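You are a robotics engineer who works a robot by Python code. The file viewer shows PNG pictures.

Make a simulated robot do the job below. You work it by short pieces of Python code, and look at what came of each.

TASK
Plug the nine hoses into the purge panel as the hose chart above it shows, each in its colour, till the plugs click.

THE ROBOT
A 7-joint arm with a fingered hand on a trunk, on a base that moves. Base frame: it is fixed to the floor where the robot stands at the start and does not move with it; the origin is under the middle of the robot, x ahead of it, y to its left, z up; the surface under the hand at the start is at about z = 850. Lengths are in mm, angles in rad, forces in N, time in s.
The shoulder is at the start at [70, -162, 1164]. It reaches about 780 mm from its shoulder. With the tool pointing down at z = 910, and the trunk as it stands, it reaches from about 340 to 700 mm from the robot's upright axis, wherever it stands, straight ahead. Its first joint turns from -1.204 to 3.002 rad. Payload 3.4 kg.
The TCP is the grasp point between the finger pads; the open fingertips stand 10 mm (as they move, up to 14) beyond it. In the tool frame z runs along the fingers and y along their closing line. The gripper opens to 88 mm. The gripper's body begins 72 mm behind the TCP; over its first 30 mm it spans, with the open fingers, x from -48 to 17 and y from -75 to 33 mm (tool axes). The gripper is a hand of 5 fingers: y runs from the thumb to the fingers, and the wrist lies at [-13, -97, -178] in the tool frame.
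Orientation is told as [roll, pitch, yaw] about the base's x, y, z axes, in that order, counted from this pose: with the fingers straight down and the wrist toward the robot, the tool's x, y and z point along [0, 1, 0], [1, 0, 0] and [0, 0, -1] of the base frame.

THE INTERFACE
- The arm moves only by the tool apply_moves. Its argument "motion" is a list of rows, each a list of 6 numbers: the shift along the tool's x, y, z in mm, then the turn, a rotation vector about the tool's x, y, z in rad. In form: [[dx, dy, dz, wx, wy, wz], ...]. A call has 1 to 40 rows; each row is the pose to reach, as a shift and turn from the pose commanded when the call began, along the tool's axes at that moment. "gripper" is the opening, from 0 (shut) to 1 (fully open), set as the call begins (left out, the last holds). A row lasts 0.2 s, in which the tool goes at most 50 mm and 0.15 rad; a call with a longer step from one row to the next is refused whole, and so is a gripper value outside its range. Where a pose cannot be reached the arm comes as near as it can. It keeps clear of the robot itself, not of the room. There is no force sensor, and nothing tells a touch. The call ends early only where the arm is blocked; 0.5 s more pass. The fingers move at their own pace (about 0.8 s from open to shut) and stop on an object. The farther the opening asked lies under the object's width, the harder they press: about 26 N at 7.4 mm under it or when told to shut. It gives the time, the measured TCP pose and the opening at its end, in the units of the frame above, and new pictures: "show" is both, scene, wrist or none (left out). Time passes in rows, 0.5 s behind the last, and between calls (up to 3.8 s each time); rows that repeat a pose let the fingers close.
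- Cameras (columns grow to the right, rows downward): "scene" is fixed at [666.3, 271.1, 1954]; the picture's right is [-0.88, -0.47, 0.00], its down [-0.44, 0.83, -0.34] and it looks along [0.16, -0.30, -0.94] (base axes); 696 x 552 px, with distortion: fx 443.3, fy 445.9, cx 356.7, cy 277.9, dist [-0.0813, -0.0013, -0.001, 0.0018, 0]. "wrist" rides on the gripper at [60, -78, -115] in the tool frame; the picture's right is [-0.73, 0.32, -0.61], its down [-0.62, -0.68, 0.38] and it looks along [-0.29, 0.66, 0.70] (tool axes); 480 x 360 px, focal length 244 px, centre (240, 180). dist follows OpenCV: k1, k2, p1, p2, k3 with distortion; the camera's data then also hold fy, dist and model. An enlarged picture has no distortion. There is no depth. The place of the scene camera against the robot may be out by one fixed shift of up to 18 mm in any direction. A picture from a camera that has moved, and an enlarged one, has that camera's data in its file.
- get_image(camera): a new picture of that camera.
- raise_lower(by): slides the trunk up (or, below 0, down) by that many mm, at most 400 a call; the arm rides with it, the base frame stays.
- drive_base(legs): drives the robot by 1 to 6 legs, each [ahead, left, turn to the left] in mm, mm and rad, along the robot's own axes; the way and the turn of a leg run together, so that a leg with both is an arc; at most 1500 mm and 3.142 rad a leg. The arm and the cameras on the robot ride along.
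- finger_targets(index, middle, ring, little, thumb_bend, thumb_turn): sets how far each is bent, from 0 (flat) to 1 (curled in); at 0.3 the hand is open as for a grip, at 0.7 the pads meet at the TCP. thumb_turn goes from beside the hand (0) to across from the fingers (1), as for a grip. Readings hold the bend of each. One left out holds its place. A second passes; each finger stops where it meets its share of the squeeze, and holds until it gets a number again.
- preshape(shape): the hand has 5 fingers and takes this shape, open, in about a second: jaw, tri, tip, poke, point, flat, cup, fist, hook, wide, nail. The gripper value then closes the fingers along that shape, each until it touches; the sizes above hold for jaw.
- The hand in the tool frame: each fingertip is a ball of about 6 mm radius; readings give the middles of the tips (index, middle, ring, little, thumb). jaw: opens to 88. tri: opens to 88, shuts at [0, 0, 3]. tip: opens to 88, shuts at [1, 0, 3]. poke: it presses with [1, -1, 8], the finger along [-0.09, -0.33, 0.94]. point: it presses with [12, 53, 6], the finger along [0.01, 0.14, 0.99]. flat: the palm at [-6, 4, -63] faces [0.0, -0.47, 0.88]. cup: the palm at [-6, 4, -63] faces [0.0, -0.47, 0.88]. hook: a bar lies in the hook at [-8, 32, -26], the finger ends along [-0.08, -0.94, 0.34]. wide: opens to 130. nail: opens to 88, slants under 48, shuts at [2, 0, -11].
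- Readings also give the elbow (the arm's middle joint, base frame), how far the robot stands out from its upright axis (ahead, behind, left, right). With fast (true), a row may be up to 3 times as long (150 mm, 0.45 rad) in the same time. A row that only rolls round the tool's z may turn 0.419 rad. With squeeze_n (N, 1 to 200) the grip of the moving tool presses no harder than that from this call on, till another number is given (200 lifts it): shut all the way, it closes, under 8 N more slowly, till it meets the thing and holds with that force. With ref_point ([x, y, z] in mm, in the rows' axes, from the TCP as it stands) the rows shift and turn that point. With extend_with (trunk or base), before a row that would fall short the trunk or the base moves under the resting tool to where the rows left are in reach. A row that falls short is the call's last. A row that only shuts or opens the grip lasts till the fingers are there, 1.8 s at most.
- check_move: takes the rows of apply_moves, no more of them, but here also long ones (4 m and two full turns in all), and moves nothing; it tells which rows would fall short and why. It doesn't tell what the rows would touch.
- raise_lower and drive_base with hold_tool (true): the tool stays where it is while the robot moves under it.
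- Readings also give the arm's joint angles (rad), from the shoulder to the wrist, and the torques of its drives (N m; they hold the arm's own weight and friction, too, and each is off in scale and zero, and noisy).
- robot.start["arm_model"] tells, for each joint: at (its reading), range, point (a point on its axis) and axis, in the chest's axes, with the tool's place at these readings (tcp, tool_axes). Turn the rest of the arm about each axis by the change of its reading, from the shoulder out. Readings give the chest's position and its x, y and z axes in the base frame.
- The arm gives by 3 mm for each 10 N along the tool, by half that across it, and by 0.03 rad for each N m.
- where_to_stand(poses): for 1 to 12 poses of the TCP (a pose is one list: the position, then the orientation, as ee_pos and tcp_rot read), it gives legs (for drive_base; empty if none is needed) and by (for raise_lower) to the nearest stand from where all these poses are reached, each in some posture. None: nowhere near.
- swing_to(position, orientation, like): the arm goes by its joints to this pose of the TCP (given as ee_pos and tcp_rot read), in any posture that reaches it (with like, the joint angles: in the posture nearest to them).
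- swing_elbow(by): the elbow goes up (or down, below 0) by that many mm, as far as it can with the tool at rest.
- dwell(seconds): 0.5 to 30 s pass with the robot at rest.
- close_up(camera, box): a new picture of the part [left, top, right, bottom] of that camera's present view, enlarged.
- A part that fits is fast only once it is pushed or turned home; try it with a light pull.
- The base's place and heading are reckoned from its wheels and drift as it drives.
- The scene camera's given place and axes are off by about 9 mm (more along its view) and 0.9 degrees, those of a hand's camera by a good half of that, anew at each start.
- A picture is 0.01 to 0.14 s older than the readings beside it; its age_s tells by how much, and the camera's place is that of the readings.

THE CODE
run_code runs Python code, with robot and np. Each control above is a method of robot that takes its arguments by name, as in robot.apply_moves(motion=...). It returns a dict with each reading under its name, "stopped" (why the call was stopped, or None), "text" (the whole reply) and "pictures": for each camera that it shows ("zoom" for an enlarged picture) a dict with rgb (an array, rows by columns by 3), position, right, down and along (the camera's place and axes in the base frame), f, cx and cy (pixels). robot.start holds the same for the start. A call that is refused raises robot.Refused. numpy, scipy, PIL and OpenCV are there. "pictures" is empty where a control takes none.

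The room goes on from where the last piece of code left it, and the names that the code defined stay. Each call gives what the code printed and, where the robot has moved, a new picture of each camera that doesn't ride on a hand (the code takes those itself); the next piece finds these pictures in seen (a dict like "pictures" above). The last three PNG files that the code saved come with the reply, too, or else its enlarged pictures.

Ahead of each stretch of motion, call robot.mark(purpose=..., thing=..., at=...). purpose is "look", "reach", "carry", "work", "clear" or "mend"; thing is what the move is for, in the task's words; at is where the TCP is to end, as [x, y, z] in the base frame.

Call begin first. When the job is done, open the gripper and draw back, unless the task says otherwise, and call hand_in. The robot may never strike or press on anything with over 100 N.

Request:
begin()

```text
The code runs in /workdir/runs/start0.
clock: 0.0
ee_pos: [444.3, -105.7, 1134.5]
tcp_rot: [0.001, -0.001, 0.002]
finger_gap: 87.5
shape: jaw
bend: [0.3, 0.3, 0.3, 0.3, 0.3, 0.97]
fingertips: [[5.4, 49.6, 1.6], [-8.6, 50.0, 2.7], [-22.5, 50.3, 0.3], [-35.9, 48.4, -16.1], [-0.1, -49.5, 1.0]]
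joint angles: [2.492, 0.73, -2.096, 2.176, 1.552, -1.178, 1.396]
joint torques: [5.89, -2.86, 4.29, -3.49, -0.5, -0.02, 0.08]
elbow: [233.3, -351.5, 1353.7]
trunk travel left (down, up): [-650.0, 290.0]
robot x, y, heading: [-2.9, -0.3, 0.001]
stands out: [508.0, 261.0, 261.0, 423.0]
chest position: [0.1, -1.9, 1163.6]
chest axes: [[1.0, 0.0, -0.0005], [0.0, 1.0, 0.0015], [0.0005, -0.0015, 1.0]]
at 0 s; pictures: scene
```

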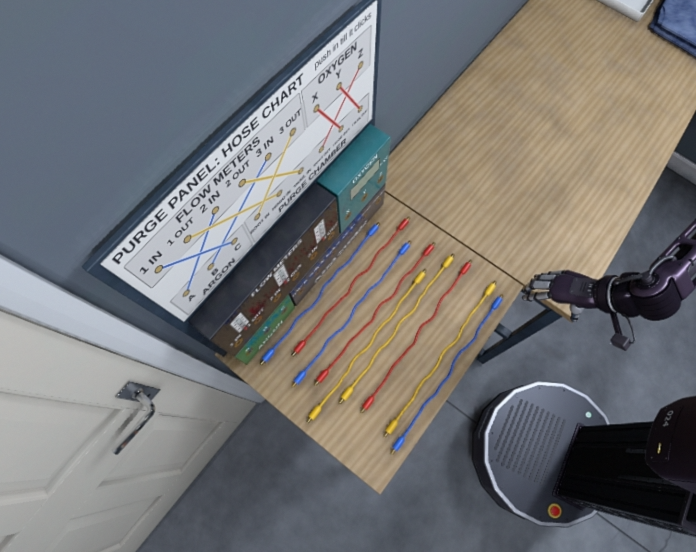

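```python
print(robot.start.keys())
for k,v in robot.start.items():
    if k!='pictures': print(k,v)
from PIL import Image
def save(p,name):
    Image.fromarray(np.asarray(p['rgb']).astype(np.uint8)).save(name)
for k,v in robot.start['pictures'].items():
    print(k,{a:b for a,b in v.items() if a!='rgb'})
r=robot.close_up(camera='scene',box=[90,0,400,330]); save(r['pictures']['zoom'],'a.png'); print(r['text'])
r=robot.close_up(camera='scene',box=[180,130,410,380]); save(r['pictures']['zoom'],'b.png')
r=robot.get_image(camera='wrist'); save(r['pictures']['wrist'],'c.png'); print(r['text'])
```

```text
dict_keys(['stopped', 'text', 'clock', 'ee_pos', 'tcp_rot', 'finger_gap', 'shape', 'bend', 'fingertips', 'joint angles', 'joint torques', 'elbow', 'trunk travel left (down, up)', 'robot x, y, heading', 'stands out', 'chest position', 'chest axes', 'pictures', 'arm_model'])
stopped None
text clock: 0.0
ee_pos: [444.3, -105.7, 1134.5]
tcp_rot: [0.001, -0.001, 0.002]
finger_gap: 87.5
shape: jaw
bend: [0.3, 0.3, 0.3, 0.3, 0.3, 0.97]
fingertips: [[5.4, 49.6, 1.6], [-8.6, 50.0, 2.7], [-22.5, 50.3, 0.3], [-35.9, 48.4, -16.1], [-0.1, -49.5, 1.0]]
joint angles: [2.492, 0.73, -2.096, 2.176, 1.552, -1.178, 1.396]
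joint torques: [5.89, -2.86, 4.29, -3.49, -0.5, -0.02, 0.08]
elbow: [233.3, -351.5, 1353.7]
trunk travel left (down, up): [-650.0, 290.0]
robot x, y, heading: [-2.9, -0.3, 0.001]
stands out: [508.0, 261.0, 261.0, 423.0]
chest position: [0.1, -1.9, 1163.6]
chest axes: [[1.0, 0.0, -0.0005], [0.0, 1.0, 0.0015], [0.0005, -0.0015, 1.0]]
clock 0.0
ee_pos [444.3, -105.7, 1134.5]
tcp_rot [0.001, -0.001, 0.002]
finger_gap 87.5
shape jaw
bend [0.3, 0.3, 0.3, 0.3, 0.3, 0.97]
fingertips [[5.4, 49.6, 1.6], [-8.6, 50.0, 2.7], [-22.5, 50.3, 0.3], [-35.9, 48.4, -16.1], [-0.1, -49.5, 1.0]]
joint angles [2.492, 0.73, -2.096, 2.176, 1.552, -1.178, 1.396]
joint torques [5.89, -2.86, 4.29, -3.49, -0.5, -0.02, 0.08]
elbow [233.3, -351.5, 1353.7]
trunk travel left (down, up) [-650.0, 290.0]
robot x, y, heading [-2.9, -0.3, 0.001]
stands out [508.0, 261.0, 261.0, 423.0]
chest position [0.1, -1.9, 1163.6]
chest axes [[1.0, 0.0, -0.0005], [0.0, 1.0, 0.0015], [0.0005, -0.0015, 1.0]]
arm_model {'at': [2.49233, 0.72885, -2.09614, 2.1759, 1.5509, -1.17792, 1.39679], 'range': [[-1.15192, 2.96706], [-0.40143, 2.56563], [-2.56563, 2.56563], [0.03491, 2.51327], [-2.86234, 2.86234], [-1.41372, 1.41372], [-3.00197, 3.00197]], 'point': [[69.4, -93.3, 0.2], [69.4, -159.9, 0.3], [111.2, -221.5, 55.5], [230.0, -346.9, 188.7], [282.6, -276.1, 187.5], [346.3, -114.7, 150.0], [379.4, -114.8, 106.1]], 'axis': [[0.0, -1.0, 0.0015], [0.7968, -0.0009, -0.6042], [0.4507, -0.6651, 0.5954], [-0.4876, 0.3753, 0.7883], [0.3585, 0.9093, -0.2111], [0.7862, -0.1722, 0.5935], [0.6022, -0.0017, -0.7983]], 'slides': [False, False, False, False, False, False, False], 'tcp': [443.3, -102.4, -27.8], 'tool_axes': [[0.0002, 1.0, -0.002], [1.0, -0.0002, 0.0005], [0.0005, -0.002, -1.0]]}
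scene {'position': array([ 666.3,  271.1, 1954. ]), 'right': array([-0.8839, -0.4676,  0.    ]), 'down': array([-0.4395,  0.8308, -0.3416]), 'along': array([ 0.1597, -0.302 , -0.9398]), 'f': 443.3, 'cx': 356.7, 'cy': 277.9, 'fy': 445.9, 'dist': array([-0.0813, -0.0013, -0.001 ,  0.0018,  0.    ]), 'model': 'radial', 'age_s': 0.028}
wrist {'position': array([ 367.2,  -46.4, 1249.5]), 'right': array([ 0.3218, -0.7269,  0.6067]), 'down': array([-0.6819, -0.6224, -0.3841]), 'along': array([ 0.6569, -0.2901, -0.696 ]), 'f': 243.9, 'cx': 240.0, 'cy': 180.0, 'age_s': 0.041}
1.56 times; it has an f, cx and cy of its own
taken
at 0 s; pictures: a.png, b.png, c.png
```

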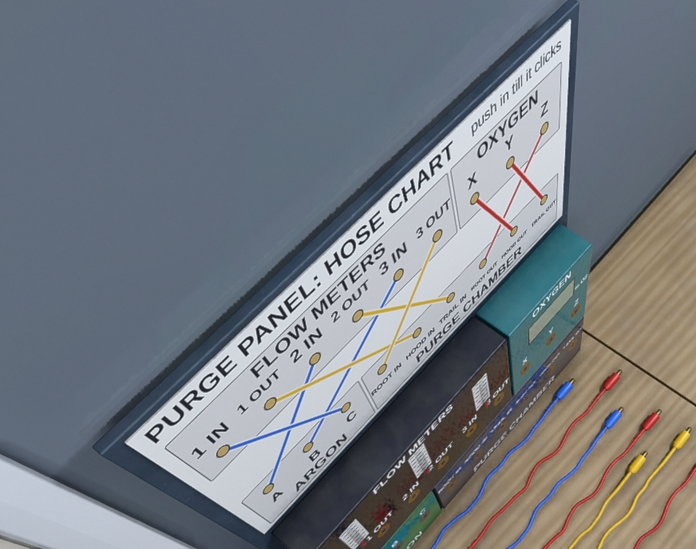

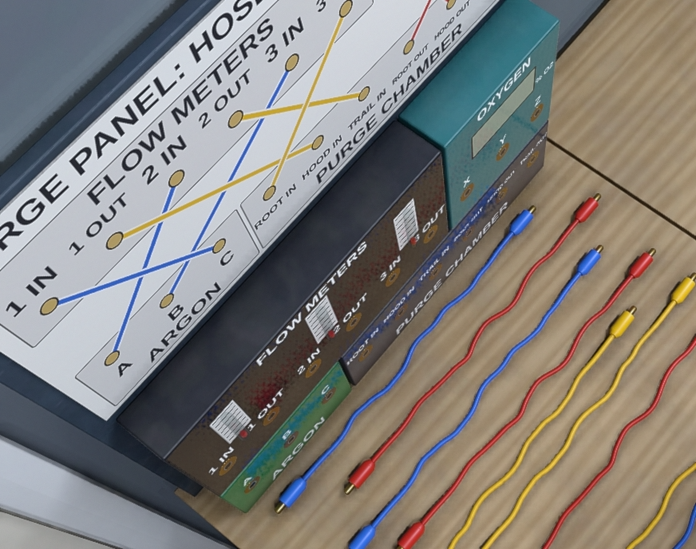

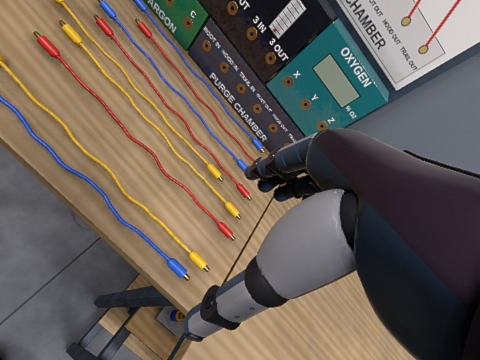

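```python
r=robot.close_up(camera='scene',box=[130,160,290,310]); save(r['pictures']['zoom'],'a.png'); print(r['text'])
r=robot.close_up(camera='scene',box=[240,40,390,200]); save(r['pictures']['zoom'],'b.png')
r=robot.close_up(camera='wrist',box=[130,0,400,200]); save(r['pictures']['zoom'],'c.png'); print({a:b for a,b in r['pictures']['zoom'].items() if a!='rgb'})
```

```text
3.58 times; it has an f, cx and cy of its own
{'position': array([ 367.2,  -46.4, 1249.5]), 'right': array([ 0.3218, -0.7269,  0.6067]), 'down': array([-0.6819, -0.6224, -0.3841]), 'along': array([ 0.6569, -0.2901, -0.696 ]), 'f': 433.6, 'cx': 195.6, 'cy': 320.0, 'age_s': 0.041}
at 0 s; pictures: a.png, b.png, c.png
```

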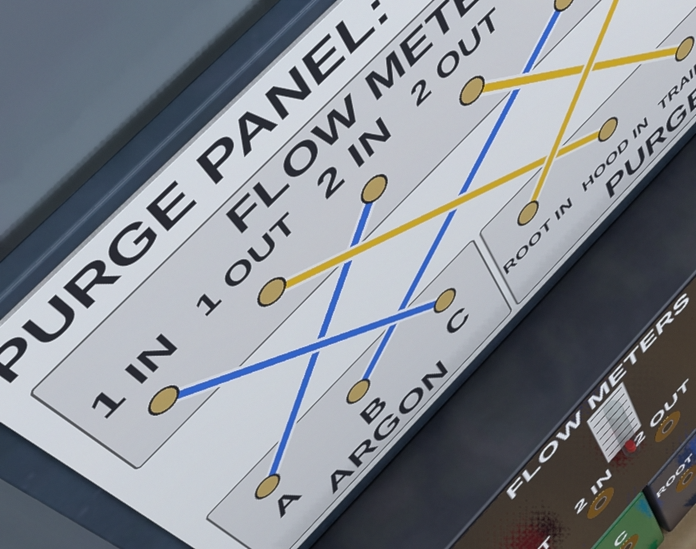

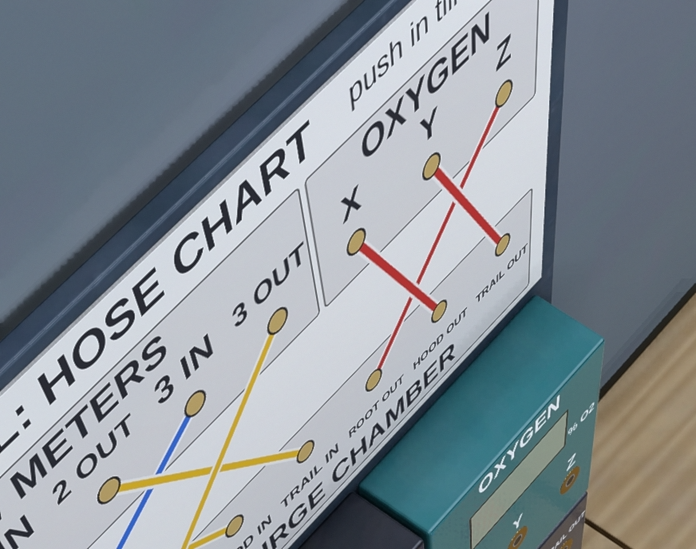

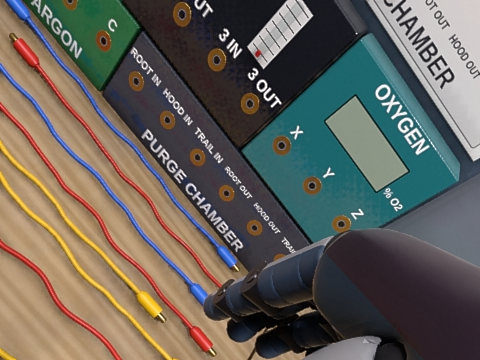

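```python
Z={}
for n,b in dict(a=[245,335,415,465],b=[355,205,520,330],c=[215,240,345,370]).items():
    r=robot.close_up(camera='scene',box=b); Z[n]=r['pictures']['zoom']; save(Z[n],n+'.png'); print({a:b for a,b in Z[n].items() if a!='rgb'},Z[n]['rgb'].shape)
```

```text
{'position': array([ 666.3,  271.1, 1954. ]), 'right': array([-0.8839, -0.4676,  0.    ]), 'down': array([-0.4395,  0.8308, -0.3416]), 'along': array([ 0.1597, -0.302 , -0.9398]), 'f': 1778.2, 'cx': 458.8, 'cy': -221.3, 'age_s': 0.028} (549, 696, 3)
{'position': array([ 666.3,  271.1, 1954. ]), 'right': array([-0.8839, -0.4676,  0.    ]), 'down': array([-0.4395,  0.8308, -0.3416]), 'along': array([ 0.1597, -0.302 , -0.9398]), 'f': 1849.3, 'cx': 7.2, 'cy': 318.0, 'age_s': 0.028} (549, 696, 3)
{'position': array([ 666.3,  271.1, 1954. ]), 'right': array([-0.8839, -0.4676,  0.    ]), 'down': array([-0.4395,  0.8308, -0.3416]), 'along': array([ 0.1597, -0.302 , -0.9398]), 'f': 1859.3, 'cx': 674.0, 'cy': 159.5, 'age_s': 0.028} (549, 696, 3)
at 0 s; pictures: a.png, b.png, c.png
```

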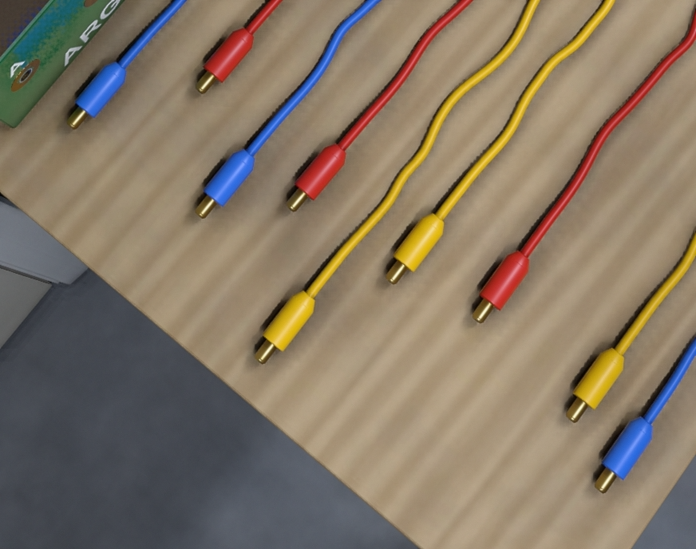

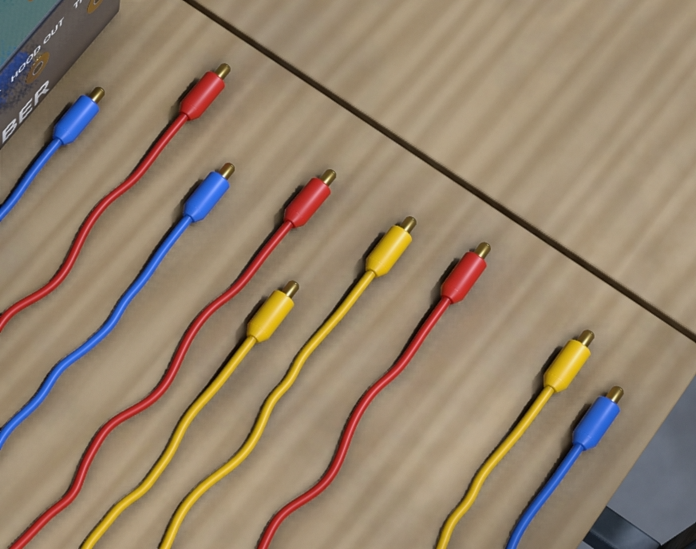

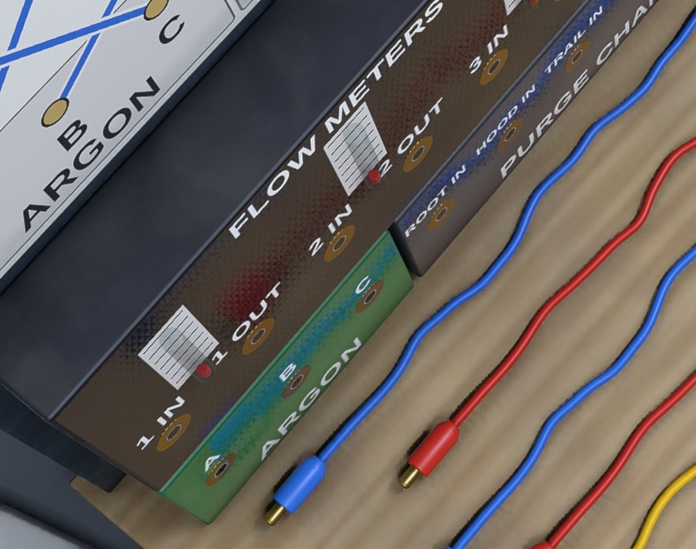

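```python
import cv2, pickle
from scipy.spatial.transform import Rotation as Rot
np.set_printoptions(precision=2,suppress=True,linewidth=160)
def ray(p,u,v):
    f=p['f']; fy=p.get('fy',f)
    if 'dist' in p and p.get('dist') is not None:
        K=np.array([[f,0,p['cx']],[0,fy,p['cy']],[0,0,1.]])
        x,y=cv2.undistortPoints(np.array([[[u,v]]],float),K,np.array(p['dist'],float))[0,0]
    else:
        x=(u-p['cx'])/f; y=(v-p['cy'])/fy
    d=np.array(p['along'])+x*np.array(p['right'])+y*np.array(p['down'])
    return np.array(p['position'],float),d/np.linalg.norm(d)
def hit(p,u,v,ax=2,val=850):
    o,d=ray(p,u,v); return o+d*(val-o[ax])/d[ax]
def proj(p,X):
    X=np.atleast_2d(np.array(X,float))-p['position']
    z=X@p['along']; x=X@p['right']/z; y=X@p['down']/z
    if 'dist' in p and p.get('dist') is not None:
        k1,k2,p1,p2,k3=p['dist']; r2=x*x+y*y; s=1+k1*r2+k2*r2*r2+k3*r2**3
        x,y=x*s+2*p1*x*y+p2*(r2+2*x*x), y*s+p1*(r2+2*y*y)+2*p2*x*y
    return np.c_[p['cx']+p['f']*x,p['cy']+p.get('fy',p['f'])*y]
def tri(rays):
    A=np.zeros((3,3));b=np.zeros(3)
    for o,d in rays:
        M=np.eye(3)-np.outer(d,d);A+=M;b+=M@o
    X=np.linalg.solve(A,b)
    return X,[float(np.linalg.norm(np.cross(X-o,d))) for o,d in rays]
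Z0=dict(Z)
for n,b in dict(a=[150,130,290,300],b=[190,20,350,140],c=[0,0,200,150]).items():
    r=robot.close_up(camera='wrist',box=b); Z0['w'+n]=r['pictures']['zoom']; save(Z0['w'+n],n+'.png'); print({a:b for a,b in Z0['w'+n].items() if a in('f','cx','cy')})
for nm,pts in dict(a=[(73,124),(203,88),(203,213),(294,206),(262,358),(394,279),(480,318),(574,417),(602,488)],b=[(101,91),(226,68),(230,167),(331,174),(294,285),(412,221),(486,246),(589,334),(618,391)]).items():
    for u,v in pts: print(nm,hit(Z0[nm],u,v,2,857))
```

```text
{'f': 516.4, 'cx': 282.4, 'cy': 105.9}
{'f': 731.6, 'cx': 150.0, 'cy': 480.0}
{'f': 585.3, 'cx': 576.0, 'cy': 432.0}
a [956.46 228.34 857.  ]
a [897.3  172.05 857.  ]
a [858.75 236.98 857.  ]
a [812.3  207.74 857.  ]
a [785.64 292.4  857.  ]
a [738.58 216.87 857.  ]
a [682.98 212.64 857.  ]
a [609.17 235.92 857.  ]
a [577.82 262.68 857.  ]
b [ 872.56 -251.45  857.  ]
b [ 806.9  -305.42  857.  ]
b [ 773.48 -241.57  857.  ]
b [ 713.34 -267.75  857.  ]
b [ 702.09 -186.34  857.  ]
b [ 653.53 -261.92  857.  ]
b [ 604.69 -268.12  857.  ]
b [ 524.13 -243.12  857.  ]
b [ 494.16 -216.42  857.  ]
at 0 s; pictures: a.png, b.png, c.png
```

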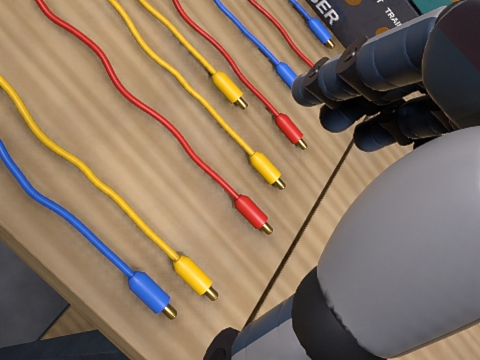

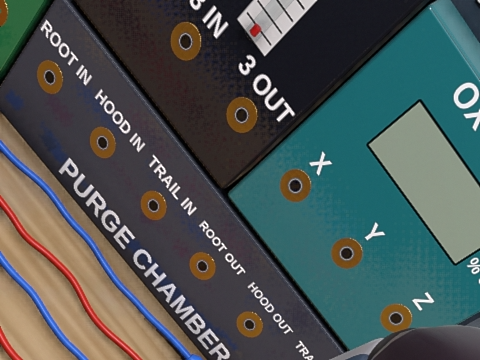

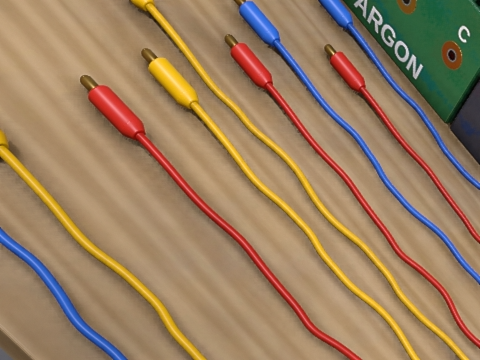

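```python
r=robot.close_up(camera='scene',box=[290,150,410,280]); Z0['d']=r['pictures']['zoom']; save(Z0['d'],'a.png')
prs=[('b',(618,391),'wa',(174,315)),('b',(589,334),'wa',(215,297)),('b',(486,246),'wa',(269,231)),('b',(412,221),'wa',(282,186)),('b',(331,174),'wa',(304,147)),('b',(294,285),'wa',(245,106)),('b',(101,91),'wa',(331,45)),
('a',(480,318),'wc',(84,78)),('a',(394,279),'wc',(146,52)),('a',(294,206),'wc',(229,38)),('a',(203,88),'wc',(328,47)),
('c',(369,295),'wc',(452,55)),('c',(441,213),'wb',(49,77)),('c',(511,131),'wb',(102,143)),('c',(577,56),'wb',(153,205)),('c',(493,66),'wb',(186,42))]
for a,pa,b,pb in prs:
    X,e=tri([ray(Z0[a],*pa),ray(Z0[b],*pb)]); print(a,pa,X,np.round(e,1))
```

```text
b (618, 391) [ 494.04 -209.28  857.39] [6.4 6.4]
b (589, 334) [ 524.2  -236.63  855.21] [6.6 6.6]
b (486, 246) [ 605.12 -260.75  855.97] [7.1 7.1]
b (412, 221) [ 653.79 -253.49  858.85] [6.8 6.8]
b (331, 174) [ 713.43 -260.21  857.95] [6.4 6.4]
b (294, 285) [ 701.15 -177.19  862.6 ] [6.3 6.3]
b (101, 91) [ 870.8  -240.21  863.24] [7.5 7.5]
a (480, 318) [678.69 217.82 875.01] [5.8 5.8]
a (394, 279) [733.8  221.94 874.68] [5.5 5.5]
a (294, 206) [806.66 213.17 874.34] [5.5 5.5]
a (203, 88) [890.62 178.42 874.25] [5.6 5.6]
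c (369, 295) [955.67  99.85 921.64] [5.4 5.4]
c (441, 213) [944.8   37.66 920.05] [5.7 5.7]
c (511, 131) [934.49 -25.78 918.69] [6.3 6.3]
c (577, 56) [924.07 -87.51 917.7 ] [5.6 5.6]
c (493, 66) [ 935.68  -25.79 1021.92] [4.3 4.3]
at 0 s; pictures: a.png
```

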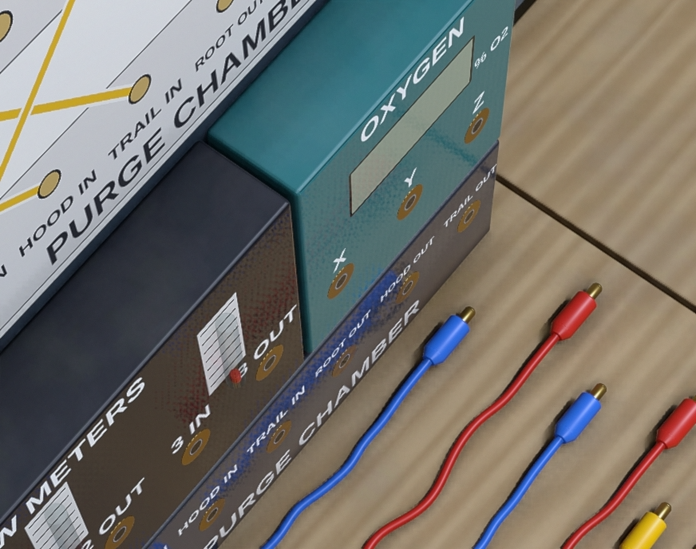

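```python
r=robot.close_up(camera='scene',box=[510,240,696,380]); Z0['hand']=r['pictures']['zoom']; save(Z0['hand'],'a.png')
r=robot.close_up(camera='scene',box=[420,290,696,552]); Z0['base']=r['pictures']['zoom']; save(Z0['base'],'b.png')
r=robot.close_up(camera='wrist',box=[0,200,240,360]); save(r['pictures']['zoom'],'c.png')
S0=robot.start['pictures']['scene']
for uv in [(381,492),(525,283),(216,358),(384,192)]: print(uv,hit(S0,*uv,2,855))
for uv in [(481,358),(560,318)]: print(uv,hit(S0,*uv,2,20))
```

```text
(381, 492) [562.12 350.07 855.  ]
(525, 283) [ 451.59 -278.03  855.  ]
(216, 358) [1065.58  270.77  855.  ]
(384, 192) [ 905.34 -346.79  855.  ]
(481, 358) [ 338.53 -276.29   20.  ]
(560, 318) [  83.63 -612.63   20.  ]
at 0 s; pictures: a.png, b.png, c.png
```

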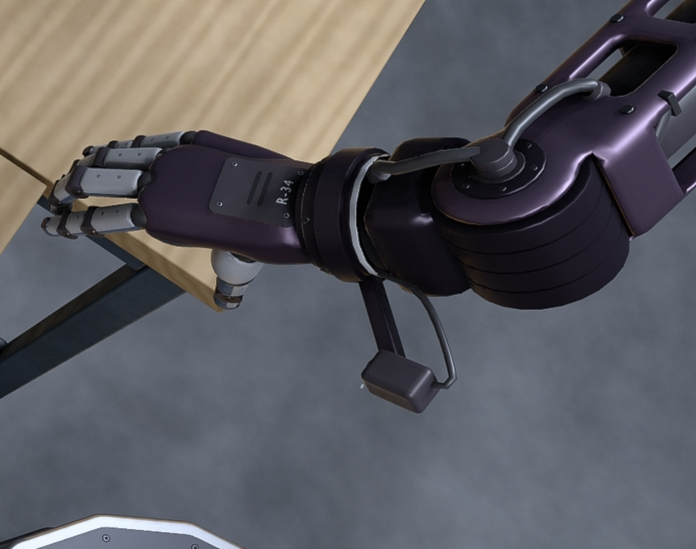

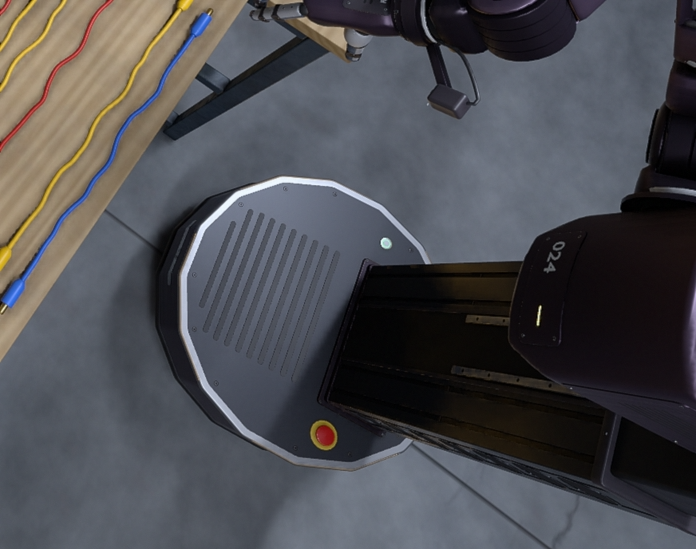

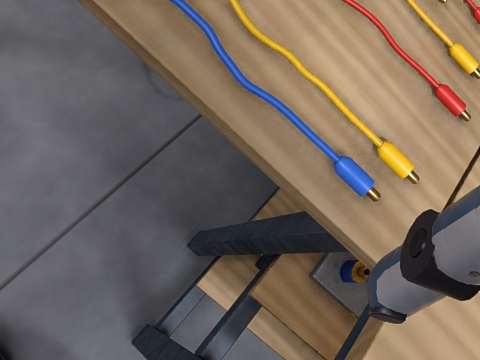

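```python
AM=robot.start['arm_model']
Q0=np.array(AM['at']);PT=np.array(AM['point']);AX=np.array(AM['axis']);AX/=np.linalg.norm(AX,axis=1)[:,None];RG=np.array(AM['range'])
T0=np.array(AM['tcp']);R0=np.array(AM['tool_axes']).T
RB=np.array([[0,1,0],[1,0,0],[0,0,-1.]]).T
def rv(a,t):
    K=np.array([[0,-a[2],a[1]],[a[2],0,-a[0]],[-a[1],a[0],0]]);return np.eye(3)+np.sin(t)*K+(1-np.cos(t))*K@K
def fk(q):
    R=np.eye(3);t=np.zeros(3);P=[];A=[]
    for i in range(7):
        P.append(R@PT[i]+t);A.append(R@AX[i])
        Ri=rv(AX[i],q[i]-Q0[i]); ti=PT[i]-Ri@PT[i]
        t=R@ti+t;R=R@Ri
    return R@T0+t,R@R0,np.array(P),np.array(A)
def ik(p,R,q,it=80):
    q=np.array(q,float);mid=RG.mean(1);half=(RG[:,1]-RG[:,0])/2
    for k in range(it):
        x,Rx,P,A=fk(q)
        e=np.r_[(p-x)/300,Rot.from_matrix(R@Rx.T).as_rotvec()]
        J=np.r_[np.cross(A,x-P).T/300,A.T]
        Ji=J.T@np.linalg.inv(J@J.T+1e-3*np.eye(6))
        s=(q-mid)/half
        dq=Ji@e+(np.eye(7)-Ji@J)@(-0.3*s**5)*(k<it-10)
        n=np.abs(dq).max()
        if n>0.3:dq*=0.3/n
        q=np.clip(q+dq,RG[:,0],RG[:,1])
    x,Rx,P,A=fk(q)
    return q,np.linalg.norm(p-x),np.linalg.norm(Rot.from_matrix(R@Rx.T).as_rotvec()),np.min(np.minimum(q-RG[:,0],RG[:,1]-q))
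def Rz(t): return rv(np.array([0,0,1.]),t)
def toolR(psi,th,roll=0,sgn=1):
    # pin heading psi; pin lies along sgn*cos(th)*x+sin(th)*z of the tool
    a=np.array([np.cos(psi),np.sin(psi),0]);d=np.array([0,0,-1.])
    x=sgn*(a*np.cos(th)-d*np.sin(th)); z=a*np.sin(th)+d*np.cos(th); y=np.cross(z,x)
    return rv(a,roll)@np.c_[x,y,z]
def rpy(R): return Rot.from_matrix(R@RB.T).as_euler('xyz')
def Rof(r): return Rot.from_euler('xyz',r).as_matrix()@RB
print(fk(Q0)[2], R0.T@(fk(Q0)[2]-T0).T)
W0=robot.start['pictures']['wrist']
print('leg',hit(W0,195/2,200+243/2,2,0),hit(W0,145/2,200+338/2,2,0))
PSI=-0.17
def tobase(p,R,b): # b: x,y,heading,chest z
    M=Rz(-b[2]); return M@(np.array(p,float)-[b[0],b[1],b[3]]),M@R
rng=np.random.default_rng(0)
def best(p,R,b,n=4):
    pp,RR=tobase(p,R,b);o=None
    for k in range(n):
        q0=Q0 if k==0 else np.clip(Q0+rng.normal(0,0.9,7),RG[:,0],RG[:,1])
        r=ik(pp,RR,q0,50)
        sc=r[3] if r[1]<2 and r[2]<0.02 else -r[1]/100-r[2]
        if o is None or sc>o[0]:o=(sc,r[0])
    return o
import time;t=time.time()
th=np.radians(40)
cases={'L1':([950,205,860],toolR(PSI+np.pi/2,th)),'L9':([575,240,860],toolR(PSI+np.pi/2,th)),
'R1':([875,-220,860],toolR(PSI-np.pi/2,th)),'R4':([715,-235,860],toolR(PSI-np.pi/2,th)),'R9':([498,-190,860],toolR(PSI-np.pi/2,th)),
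'R1m':([875,-220,860],toolR(PSI-np.pi/2,th,0,-1)),'R9m':([498,-190,860],toolR(PSI-np.pi/2,th,0,-1)),
'A':([955,228,915],toolR(PSI,th)),'TO':([872,-275,915],toolR(PSI,th)),'1I':([955,228,1015],toolR(PSI,th)),'Z':([872,-275,1015],toolR(PSI,th)),
'Am':([955,228,915],toolR(PSI,th,0,-1)),'Zm':([872,-275,1015],toolR(PSI,th,0,-1))}
print(list(cases))
for b in [(320,60,-0.17,1164),(320,60,-0.17,1300),(320,60,0.4,1250),(320,60,-0.6,1250),(320,60,0.8,1250)]:
    print(b,np.array([best(*c,b)[0] for c in cases.values()]))
print(time.time()-t)
```

```text
[[  69.4  -93.3    0.2]
 [  69.4 -159.9    0.3]
 [ 111.2 -221.5   55.5]
 [ 230.  -346.9  188.7]
 [ 282.6 -276.1  187.5]
 [ 346.3 -114.7  150. ]
 [ 379.4 -114.8  106.1]] [[   8.97  -57.63 -119.33 -244.98 -174.16  -12.67  -12.68]
 [-373.89 -373.87 -332.03 -213.14 -160.56  -96.91  -63.83]
 [ -28.21  -28.17  -83.23 -216.12 -215.03 -177.82 -133.91]]
leg [ 439.11 -268.66    0.  ] [ 285.24 -288.45    0.  ]
['L1', 'L9', 'R1', 'R4', 'R9', 'R1m', 'R9m', 'A', 'TO', '1I', 'Z', 'Am', 'Zm']
(320, 60, -0.17, 1164) [ 0.22  0.22 -1.9  -0.96  0.07  0.04 -1.96 -3.16 -0.41 -3.44 -0.09  0.09  0.67]
(320, 60, -0.17, 1300) [-0.32  0.46 -1.08 -0.77  0.06  0.16  0.11 -3.01  0.18 -2.66  0.06 -0.82  0.87]
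(320, 60, 0.4, 1250) [ 0.76  0.37 -0.86 -0.09  0.02  0.01 -2.92 -0.26 -0.08 -0.75 -0.7   0.78  0.5 ]
(320, 60, -0.6, 1250) [-3.12  0.35 -1.78 -1.09 -2.21  0.08 -1.78 -7.22  0.13 -4.69 -0.14 -3.22  0.68]
(320, 60, 0.8, 1250) [ 0.75  0.25 -0.83  0.    0.28  0.2  -2.45 -0.19  0.34  0.    0.37  0.75  0.1 ]
6.1508378982543945
at 0 s; pictures: none, as the robot has not moved
```

```python
SH=PT[1].copy();WR=PT[5].copy();WT=R0.T@(WR-T0)
def rvN(a,t):
    K=np.array([[0,-a[2],a[1]],[a[2],0,-a[0]],[-a[1],a[0],0]]);t=np.asarray(t)[:,None,None]
    return np.eye(3)+np.sin(t)*K+(1-np.cos(t))*(K@K)
def dec(Rm,a,b,c,sg):
    # Rm = rot(a,t1) rot(b,t2) rot(c,t3)
    v=Rm@c
    A=a@(c-b*(b@c));B=a@np.cross(b,c);C=v@a-(a@b)*(b@c)
    t2=np.arctan2(B,A)+sg*np.arccos(np.clip(C/np.hypot(A,B),-1,1))
    R2=rvN(b,t2);w=R2@c
    wp=w-np.outer(w@a,a);vp=v-np.outer(v@a,a)
    t1=np.arctan2(np.cross(wp,vp)@a,(wp*vp).sum(1))
    R3=np.transpose(rvN(a,t1)@R2,(0,2,1))@Rm
    e=np.cross(c,b);e/=np.linalg.norm(e);f=R3@e
    t3=np.arctan2(np.cross(e,f)@c,f@e)
    return np.c_[t1,t2,t3]
_t4=np.linspace(RG[3,0]-Q0[3]+0.25,RG[3,1]-Q0[3]+0.3,400)
_w4=rvN(AX[3],_t4)@(WR-PT[3])+PT[3]-SH;_d4=np.linalg.norm(_w4,axis=1);_i=_d4.argmax();_t4=_t4[_i:];_d4=_d4[_i:]
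MID=RG.mean(1)
def ikall(p,R,N=48):
    w=p+R@WT-SH;d=np.linalg.norm(w)
    if d>_d4[0] or d<_d4[-1]: return np.zeros((0,7)),np.zeros((0,3)),d
    t4=np.interp(-d,-_d4,_t4);R4=rv(AX[3],t4);w0=R4@(WR-PT[3])+PT[3]-SH
    a=w0/np.linalg.norm(w0);b=w/d;c=np.cross(a,b);Ra=rv(c/np.linalg.norm(c),np.arctan2(np.linalg.norm(c),a@b))
    Rs=rvN(b,np.linspace(-np.pi,np.pi,N,endpoint=False))@Ra
    Rw=np.transpose(Rs@R4,(0,2,1))@(R@R0.T)
    E=Rs@(PT[3]-SH)+SH;out=[]
    for s1 in(1,-1):
        A=dec(Rs,AX[0],AX[1],AX[2],s1)
        for s2 in(1,-1):
            B=dec(Rw,AX[4],AX[5],AX[6],s2)
            out.append(np.c_[A,np.full(N,t4),B]+Q0)
    q=np.vstack(out);q=(q-MID+np.pi)%(2*np.pi)-np.pi+MID
    return q,np.tile(E,(4,1)),d
def marg(q): return np.minimum(q-RG[:,0],RG[:,1]-q).min(-1)
q,E,d=ikall(T0,R0,360);i=np.abs(q-Q0).sum(1).argmin();print(q[i],Q0,d,_d4[0],_d4[-1])
def score(p,R,b,same=True):
    pp,RR=tobase(p,R,b);q,E,d=ikall(pp,RR)
    if not len(q): return -1-(max(d-_d4[0],0))/200,None
    m=marg(q)
    m=np.where(E[:,2]+b[3]>960,m,-2)          # elbow over the table
    m=np.where((E[:,1]<-150)|(E[:,0]>220),m,-2) # elbow clear of chest
    if same: m=np.where((q[:,5]<0)&(q[:,1]>-0.4),m,-2)
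    i=m.argmax();return min(m[i],(_d4[0]-d)/100),q[i]
th=np.radians(35)
for b in [(300,50,-0.17,1200),(300,50,0.3,1200),(300,50,0.6,1200),(300,50,0.9,1200),(300,50,0.6,1300),(300,50,0.6,1100)]:
    print(b)
    print(' pickL',np.array([score(p,toolR(PSI+np.pi/2,th),b)[0] for p in([950,205,860],[780,260,860],[575,240,860])]),
      'pickR-',np.array([score(p,toolR(PSI-np.pi/2,np.radians(40),0,-1),b)[0] for p in([875,-220,860],[715,-235,860],[498,-190,860])]),
      'pickR+',np.array([score(p,toolR(PSI-np.pi/2,th,0,1),b,False)[0] for p in([875,-220,860],[715,-235,860],[498,-190,860])]))
    for p in([955,228,915],[915,-25,915],[872,-275,915],[955,228,1015],[872,-275,1015]):
        print('  ',p,'+',np.array([score(p,toolR(PSI,th,np.radians(r)),b)[0] for r in(-90,-60,-30,0,30,60,90)]),'-',np.array([score(p,toolR(PSI,np.radians(40),np.radians(r),-1),b)[0] for r in(-60,-30,0,30)]))
```

```text
[ 2.49  0.73 -2.1   2.18  1.55 -1.18  1.4 ] [ 2.49  0.73 -2.1   2.18  1.55 -1.18  1.4 ] 318.0046111987289 572.3147585353427 156.73205768546794
(300, 50, -0.17, 1200)
 pickL [-1.04  0.25 -0.19] pickR- [ 0.22 -0.05 -0.4 ] pickR+ [-1.53  0.    0.07]
   [955, 228, 915] + [-2.25 -2.19 -1.99 -1.69 -1.36 -1.08  0.06] - [-1.62 -1.29 -1.04  0.04]
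   [915, -25, 915] + [-1.47 -1.34 -1.12 -0.06  0.08  0.25  0.4 ] - [0.24 0.58 0.83 0.8 ]
   [872, -275, 915] + [-1.07  0.12  0.1   0.09  0.19  0.51  0.55] - [0.43 0.69 0.77 0.34]
   [955, 228, 1015] + [-2.04 -2.03 -1.88 -1.62 -1.3  -1.01  0.19] - [-1.56 -1.24 -0.99  0.24]
   [872, -275, 1015] + [-0.04  0.08  0.1   0.01  0.19  0.45  0.59] - [0.35 0.55 0.68 0.45]
(300, 50, 0.3, 1200)
 pickL [ 0.66  0.26 -0.27] pickR- [ 0.13  0.09 -0.15] pickR+ [-1.2   0.23  0.04]
   [955, 228, 915] + [-1.91 -1.83 -1.62 -1.31 -0.02  0.48  0.81] - [-1.23  0.22  0.7   0.79]
   [915, -25, 915] + [-1.15 -0.21 -0.07  0.    0.22  0.37  0.69] - [0.25 0.51 0.75 0.88]
   [872, -275, 915] + [0.15 0.05 0.16 0.26 0.43 0.62 0.6 ] - [0.32 0.75 0.72 0.36]
   [955, 228, 1015] + [-1.68 -1.66 -1.5  -1.23 -0.07  0.41  0.77] - [-1.17  0.33  0.71  0.97]
   [872, -275, 1015] + [0.08 0.07 0.19 0.27 0.44 0.62 0.49] - [0.47 0.71 0.69 0.42]
(300, 50, 0.6, 1200)
 pickL [ 0.7   0.14 -0.27] pickR- [ 0.4   0.19 -0.14] pickR+ [-1.06  0.32  0.12]
   [955, 228, 915] + [-1.69 -1.6  -1.37 -1.06  0.23  0.49  0.85] - [0.04 0.49 0.77 0.99]
   [915, -25, 915] + [-0.29  0.08  0.08  0.08  0.23  0.37  0.54] - [0.14 0.45 0.61 0.78]
   [872, -275, 915] + [0.05 0.17 0.4  0.51 0.52 0.61 0.54] - [0.63 0.65 0.42 0.3 ]
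   [955, 228, 1015] + [-1.45 -1.41 -1.24 -0.05  0.14  0.39  0.72] - [0.1  0.39 0.67 0.79]
   [872, -275, 1015] + [0.1  0.26 0.42 0.49 0.58 0.46 0.5 ] - [0.54 0.52 0.45 0.33]
(300, 50, 0.9, 1200)
 pickL [ 0.69  0.08 -0.31] pickR- [ 0.61  0.2  -0.34] pickR+ [-1.01  0.36  0.13]
   [955, 228, 915] + [-1.49 -1.38 -1.14  0.18  0.21  0.46  0.78] - [0.24 0.44 0.74 0.82]
   [915, -25, 915] + [-0.07  0.24  0.24  0.34  0.51  0.52  0.68] - [0.39 0.52 0.58 0.61]
   [872, -275, 915] + [-0.04  0.23  0.59  0.59  0.67  0.62  0.21] - [0.53 0.51 0.23 0.13]
   [955, 228, 1015] + [-1.23 -1.18 -1.01  0.12  0.22  0.34  0.61] - [0.18 0.33 0.62 0.63]
   [872, -275, 1015] + [0.15 0.45 0.5  0.49 0.63 0.4  0.36] - [0.55 0.38 0.11 0.19]
(300, 50, 0.6, 1300)
 pickL [0.57 0.49 0.41] pickR- [0.47 0.31 0.04] pickR+ [-1.27  0.27  0.31]
   [955, 228, 915] + [-1.98 -1.84 -1.57 -1.22  0.23  0.61  0.76] - [-1.13  0.4   0.77  0.66]
   [915, -25, 915] + [-1.33 -1.09  0.14  0.16  0.29  0.64  0.98] - [0.29 0.65 0.85 0.79]
   [872, -275, 915] + [-1.11  0.39  0.43  0.49  0.5   0.85  0.34] - [0.57 0.89 0.51 0.08]
   [955, 228, 1015] + [-1.69 -1.6  -1.37 -1.06  0.23  0.49  0.85] - [0.04 0.49 0.77 0.99]
   [872, -275, 1015] + [0.24 0.43 0.4  0.51 0.52 0.61 0.54] - [0.63 0.65 0.42 0.3 ]
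(300, 50, 0.6, 1100)
 pickL [ 0.58  0.12 -0.12] pickR- [ 0.41 -0.04 -1.  ] pickR+ [-0.3   0.38 -0.13]
   [955, 228, 915] + [-1.45 -1.41 -1.24 -0.05  0.14  0.39  0.72] - [0.1  0.39 0.67 0.79]
   [915, -25, 915] + [0.01 0.08 0.05 0.08 0.3  0.45 0.52] - [0.24 0.54 0.5  0.55]
   [872, -275, 915] + [0.04 0.26 0.42 0.49 0.58 0.46 0.5 ] - [0.54 0.52 0.45 0.33]
   [955, 228, 1015] + [-1.27 -1.29 -1.19 -0.17  0.02  0.36  0.64] - [0.04 0.31 0.58 0.72]
   [872, -275, 1015] + [0.12 0.26 0.4  0.5  0.63 0.38 0.4 ] - [0.37 0.42 0.44 0.34]
at 0 s; pictures: none, as the robot has not moved
```

```python
nrm=np.array([np.cos(PSI),np.sin(PSI),0]);uu=np.array([-np.sin(PSI),np.cos(PSI),0]);zz=np.array([0,0,1.])
O=np.array([934.5,-25.8,0])-4*63*uu
def PW(k,w,z): return O+k*63*uu-w*nrm+z*zz
def kw(p): return np.array([(p-O)@uu/63,-(p-O)@nrm])
Lt=np.array([hit(Z0['a'],*x,2,862) for x in[(73,124),(203,88),(203,213),(294,206),(262,358),(394,279),(480,318),(574,417),(602,488)]])+[-4,6,0]
Rt=np.array([hit(Z0['b'],*x,2,862) for x in[(101,91),(226,68),(230,167),(331,174),(294,285),(412,221),(486,246),(589,334),(618,391)]])+[0,6,0]
for a,b in zip(Lt,Rt):print(kw(a),kw(b))
d2r=np.radians
def evalb(b,verbose=False):
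    o={}
    o['L']=[score(Lt[i]-30*uu,toolR(PSI+np.pi/2,th),b)[0] for i in(0,4,8)]
    o['R-']=[score(Rt[i]+30*uu,toolR(PSI-np.pi/2,d2r(40),0,-1),b)[0] for i in(0,1,2)]
    o['R+']=[score(Rt[i]+30*uu,toolR(PSI-np.pi/2,th,0,1),b)[0] for i in(3,5,8)]
    o['I+']=[score(PW(k,20,z),toolR(PSI,th,d2r(50)),b)[0] for k in(0,8) for z in(915,1015)]
    o['I-']=[score(PW(k,20,z),toolR(PSI,d2r(40),d2r(-20),-1),b)[0] for k in(0,8) for z in(915,1015)]
    if verbose: print(b,{k:np.round(v,2).tolist() for k,v in o.items()})
    return min(min(v) for v in o.values())
res=[]
for x in(260,300,340):
  for y in(30,70):
    for h in(0.3,0.6,0.9):
      for z in(1250,1300,1350):
        res.append((evalb((x,y,h,z)),(x,y,h,z)))
res.sort(reverse=True)
for s,b in res[:6]: evalb(b,True)
b=res[0][1]
for nm,p,R in[('L5',Lt[4],toolR(PSI+np.pi/2,th)),('R6+',Rt[5],toolR(PSI-np.pi/2,th)),('R6+/2',Rt[5]+[50,0,60],toolR(PSI-np.pi/4,th,d2r(25))),('R2-',Rt[1],toolR(PSI-np.pi/2,d2r(40),0,-1)),('I0',PW(0,20,915),toolR(PSI,th,d2r(50))),('I8',PW(8,20,915),toolR(PSI,th,d2r(50))),('I0-',PW(0,20,915),toolR(PSI,d2r(40),d2r(-20),-1))]:
    print(nm,score(p,R,b))
```

```text
[ 8.12 27.64] [ 0.43 25.22]
[ 7.08 76.21] [-0.58 80.54]
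[  7.99 124.96] [  0.32 124.09]
[  7.41 165.61] [ -0.25 178.68]
[  8.66 206.03] [  0.99 203.43]
[  7.36 239.47] [ -0.32 238.34]
[  7.14 293.31] [ -0.54 285.22]
[  7.31 369.64] [ -0.37 368.46]
[  7.64 404.91] [ -0.03 402.36]
(340, 70, 0.9, 1350) {'L': [0.87, 0.57, 0.47], 'R-': [0.53, 0.54, 0.41], 'R+': [0.37, 0.52, 0.62], 'I+': [0.42, 0.66, 0.51, 0.37], 'I-': [0.42, 0.53, 0.67, 0.51]}
(340, 30, 0.9, 1350) {'L': [0.8, 0.54, 0.41], 'R-': [0.47, 0.45, 0.33], 'R+': [0.35, 0.5, 0.58], 'I+': [0.41, 0.67, 0.49, 0.38], 'I-': [0.44, 0.62, 0.66, 0.49]}
(300, 70, 0.9, 1350) {'L': [0.61, 0.64, 0.48], 'R-': [0.62, 0.58, 0.43], 'R+': [0.31, 0.45, 0.63], 'I+': [0.54, 0.74, 0.62, 0.45], 'I-': [0.49, 0.54, 0.76, 0.59]}
(300, 30, 0.9, 1350) {'L': [0.53, 0.6, 0.42], 'R-': [0.55, 0.52, 0.37], 'R+': [0.27, 0.42, 0.59], 'I+': [0.45, 0.68, 0.62, 0.43], 'I-': [0.49, 0.67, 0.61, 0.57]}
(340, 70, 0.9, 1300) {'L': [0.73, 0.47, 0.37], 'R-': [0.54, 0.49, 0.33], 'R+': [0.32, 0.45, 0.42], 'I+': [0.69, 0.59, 0.45, 0.26], 'I-': [0.45, 0.54, 0.57, 0.46]}
(340, 70, 0.6, 1300) {'L': [0.73, 0.46, 0.44], 'R-': [0.43, 0.43, 0.32], 'R+': [0.25, 0.35, 0.39], 'I+': [0.83, 0.53, 0.47, 0.38], 'I-': [0.82, 0.53, 0.61, 0.5]}
L5 (np.float64(0.5498092840370155), array([-0.15,  0.15, -0.12,  1.68, -0.44, -0.82,  1.65]))
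R6+ (np.float64(0.5643966456237197), array([ 0.24,  1.37, -1.82,  1.4 ,  2.01, -0.85, -2.24]))
R6+/2 (np.float64(0.46823396514295146), array([-0.17,  1.61, -1.55,  2.05,  0.36, -0.85, -1.23]))
R2- (np.float64(0.5778444632550586), array([-0.54,  0.18,  0.98,  1.51, -0.3 , -0.81,  0.25]))
I0 (np.float64(0.42361576046010363), array([-0.69,  0.4 ,  1.2 ,  1.32,  1.01, -0.99,  1.78]))
I8 (np.float64(0.5101154185570302), array([ 1.1 ,  0.97, -1.88,  1.46,  0.69, -0.9 , -2.17]))
I0- (np.float64(0.41667157002171384), array([-0.68,  0.41,  1.21,  1.31,  1.31, -1.  , -2.25]))
at 0 s; pictures: none, as the robot has not moved
```

```python
def poses():
    P={}
    P['L1']=(Lt[0]-30*uu,toolR(PSI+np.pi/2,th));P['L9']=(Lt[8]-30*uu,toolR(PSI+np.pi/2,th))
    P['R1-']=(Rt[0]+30*uu,toolR(PSI-np.pi/2,d2r(40),0,-1))
    P['R4+']=(Rt[3]+30*uu,toolR(PSI-np.pi/2,th));P['R9+']=(Rt[8]+30*uu,toolR(PSI-np.pi/2,th))
    for k,z in((0,915),(8,915),(0,1015),(8,1015)): P['I%d_%d'%(k,z)]=(PW(k,20,z),toolR(PSI,th,d2r(45)))
    for k,z in((0,915),(8,1015)): P['I-%d_%d'%(k,z)]=(PW(k,20,z),toolR(PSI,d2r(40),d2r(-20),-1))
    return P
def swiv(p,R,E):
    w=p+R@WT-SH;w/=np.linalg.norm(w);e1=np.cross(w,[0,0,1.]);e1/=np.linalg.norm(e1);e2=np.cross(e1,w)
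    return np.degrees(np.arctan2((E-SH)@e2,(E-SH)@e1))   # 0 = elbow out to the right, + up
for b in[(310,65,0.9,1340),(330,65,0.6,1320)]:
  print(b)
  for nm,(p,R) in poses().items():
    pp,RR=tobase(p,R,b);q,E,d=ikall(pp,RR,72);s=swiv(pp,RR,E)
    for t in(-40,-10,20):
        m=(np.abs(s-t)<2.6)&(q[:,1]>-0.4)&(q[:,5]>0)&(np.abs(q[:,2])<3.2)
        idx=np.where(m)[0]
        if len(idx): i=idx[marg(q[idx]).argmax()];print('  ',nm,t,q[i],round(marg(q[i]),2))
```

```text
(310, 65, 0.9, 1340)
   L1 -40 [ 0.07  0.59 -0.07  1.24 -2.96  0.53 -1.71] -0.1
   L1 -10 [ 0.19  0.85 -0.59  1.24 -3.13  0.5  -1.05] -0.27
   L1 20 [ 0.58  1.01 -1.35  1.24  2.98  0.52 -0.38] -0.12
   L9 -40 [ 0.37  0.6  -1.73  1.98  2.67  1.77 -0.21] -0.36
   L9 -10 [ 0.78  0.43 -2.28  1.98  3.04  1.9   0.25] -0.49
   L9 20 [ 1.04  0.11 -2.68  1.98 -2.85  1.86  0.74] -0.45
   R1- -40 [-0.36  0.44  0.67  1.38  2.79  1.07 -2.68] 0.07
   R1- -10 [-0.53  0.71  0.34  1.38  3.01  1.16 -2.29] -0.14
   R1- 20 [-0.6   1.01 -0.04  1.38 -3.05  1.16 -1.9 ] -0.19
   R4+ -40 [ 2.85  2.59 -2.44  1.11 -2.88  2.08  0.38] -0.67
   R4+ -10 [ 2.7   2.37 -2.8   1.11 -2.33  1.93  0.66] -0.52
   R4+ 20 [-0.5   1.02 -0.08  1.11 -1.86  1.67  0.81] -0.26
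   R9+ -40 [ 2.53  3.27 -2.34  1.9   3.14  2.17  0.38] -0.75
   R9+ -10 [ 2.3   2.95 -2.68  1.9  -2.62  2.05  0.89] -0.63
   R9+ 20 [-0.97  0.56  0.15  1.9  -2.24  1.75  1.25] -0.33
   I0_915 -40 [-0.61  0.45  1.21  1.33 -2.32  1.05 -1.3 ] 0.36
   I0_915 -10 [-0.91  0.59  0.92  1.33 -2.08  0.77 -1.04] 0.24
   I0_915 20 [ 1.96  2.34 -2.48  1.33 -1.89  0.45 -0.8 ] 0.09
   I8_915 -40 [ 0.38  0.63 -0.35  1.31 -2.88  1.33  0.09] -0.02
   I8_915 -10 [ 0.62  0.86 -0.95  1.31 -2.58  1.19  0.42] 0.22
   I8_915 20 [ 1.08  0.93 -1.75  1.31 -2.33  0.97  0.71] 0.44
   I0_1015 -40 [-0.72  0.48  1.37  1.6  -2.28  1.33 -1.17] 0.09
   I0_1015 -10 [-1.1   0.58  1.17  1.6  -2.04  0.99 -0.92] 0.05
   I0_1015 20 [ 1.66  2.4  -2.13  1.6  -1.84  0.62 -0.73] 0.17
   I8_1015 -40 [ 0.45  0.77 -0.34  1.58 -2.74  1.61  0.11] -0.2
   I8_1015 -10 [ 0.79  1.04 -1.01  1.58 -2.42  1.4   0.44] 0.02
   I8_1015 20 [ 1.48  1.06 -2.01  1.58 -2.17  1.1   0.72] 0.31
   I-0_915 -40 [-0.58  0.48  1.25  1.26 -1.92  1.07  0.91] 0.34
   I-0_915 -10 [-0.88  0.6   0.96  1.26 -1.55  0.75  0.98] 0.27
   I-0_915 20 [ 1.99  2.35 -2.45  1.26 -1.    0.43  0.81] 0.12
   I-8_1015 -40 [ 0.41  0.78 -0.29  1.59 -2.72  1.26  2.54] 0.14
   I-8_1015 -10 [ 0.74  1.07 -0.95  1.59 -2.53  1.06  2.92] 0.08
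   I-8_1015 20 [ 1.48  1.1  -2.01  1.59 -2.43  0.81 -2.98] 0.03
(330, 65, 0.6, 1320)
   L1 -40 [ 0.37  0.51 -0.53  1.25 -3.03  0.63 -1.6 ] -0.17
   L1 -10 [ 0.61  0.7  -1.11  1.25 -3.08  0.6  -1.03] -0.22
   L1 20 [ 0.98  0.73 -1.8   1.25  3.12  0.6  -0.44] -0.26
   L9 -40 [ 0.53  0.39 -1.91  1.97  2.73  1.79 -0.34] -0.37
   L9 -10 [ 0.88  0.17 -2.35  1.97  3.1   1.89  0.13] -0.48
   L9 20 [ 1.11 -0.15 -2.69  1.97 -2.8   1.82  0.61] -0.41
   R1- -40 [-0.18  0.54  0.23  1.52  2.8   1.25 -2.63] 0.07
   R1- -10 [-0.19  0.87 -0.17  1.52  3.05  1.34 -2.24] -0.18
   R1- 20 [ 0.23  1.19 -1.02  1.52 -2.93  1.31 -1.78] -0.07
   R4+ -40 [ 3.04  2.51 -2.91  1.29 -2.71  2.21  0.58] -0.8
   R4+ -10 [ 3.03  2.23  2.93  1.29 -2.16  1.99  0.87] -0.58
   R4+ 20 [ 0.19  1.16 -0.91  1.29 -1.72  1.67  1.  ] -0.26
   R9+ -40 [ 2.47  2.97 -2.82  2.03 -2.89  2.28  0.75] -0.86
   R9+ -10 [ 2.4   2.56 -3.13  2.03 -2.38  2.04  1.25] -0.63
   R9+ 20 [ 2.51  2.16  2.75  2.03 -2.07  1.66  1.54] -0.25
   I0_915 -40 [-0.45  0.53  0.89  1.56 -2.44  1.17 -1.14] 0.24
   I0_915 -10 [-0.75  0.77  0.67  1.56 -2.26  0.89 -0.81] 0.41
   I0_915 20 [-1.06  1.06  0.52  1.56 -2.18  0.57 -0.46] 0.09
   I8_915 -40 [ 0.68  0.42 -0.77  1.23 -2.86  1.37  0.14] 0.0
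   I8_915 -10 [ 0.95  0.56 -1.34  1.23 -2.53  1.23  0.44] 0.18
   I8_915 20 [ 1.27  0.53 -1.96  1.23 -2.23  1.01  0.7 ] 0.41
   I0_1015 -40 [ 2.55  2.48 -2.12  1.8  -2.31  1.39 -0.97] 0.02
   I0_1015 -10 [ 2.11  2.27 -2.18  1.8  -2.12  1.04 -0.69] 0.29
   I0_1015 20 [ 1.54  2.07 -2.06  1.8  -2.01  0.65 -0.42] 0.5
   I8_1015 -40 [ 0.78  0.49 -0.72  1.48 -2.77  1.66  0.12] -0.25
   I8_1015 -10 [ 1.11  0.67 -1.32  1.48 -2.4   1.46  0.44] -0.05
   I8_1015 20 [ 1.51  0.64 -1.98  1.48 -2.1   1.17  0.68] 0.25
   I-0_915 -40 [-0.47  0.58  0.88  1.51 -2.01  1.07  1.15] 0.35
   I-0_915 -10 [-0.77  0.82  0.67  1.51 -1.75  0.7   1.3 ] 0.38
   I-0_915 20 [-1.09  1.09  0.52  1.51 -1.39  0.32  1.3 ] 0.07
   I-8_1015 -40 [ 0.76  0.52 -0.69  1.5  -2.75  1.32  2.55] 0.09
   I-8_1015 -10 [ 1.09  0.7  -1.29  1.5  -2.51  1.13  2.91] 0.09
   I-8_1015 20 [ 1.52  0.68 -1.98  1.5  -2.34  0.88 -3.03] -0.03
at 0 s; pictures: none, as the robot has not moved
```

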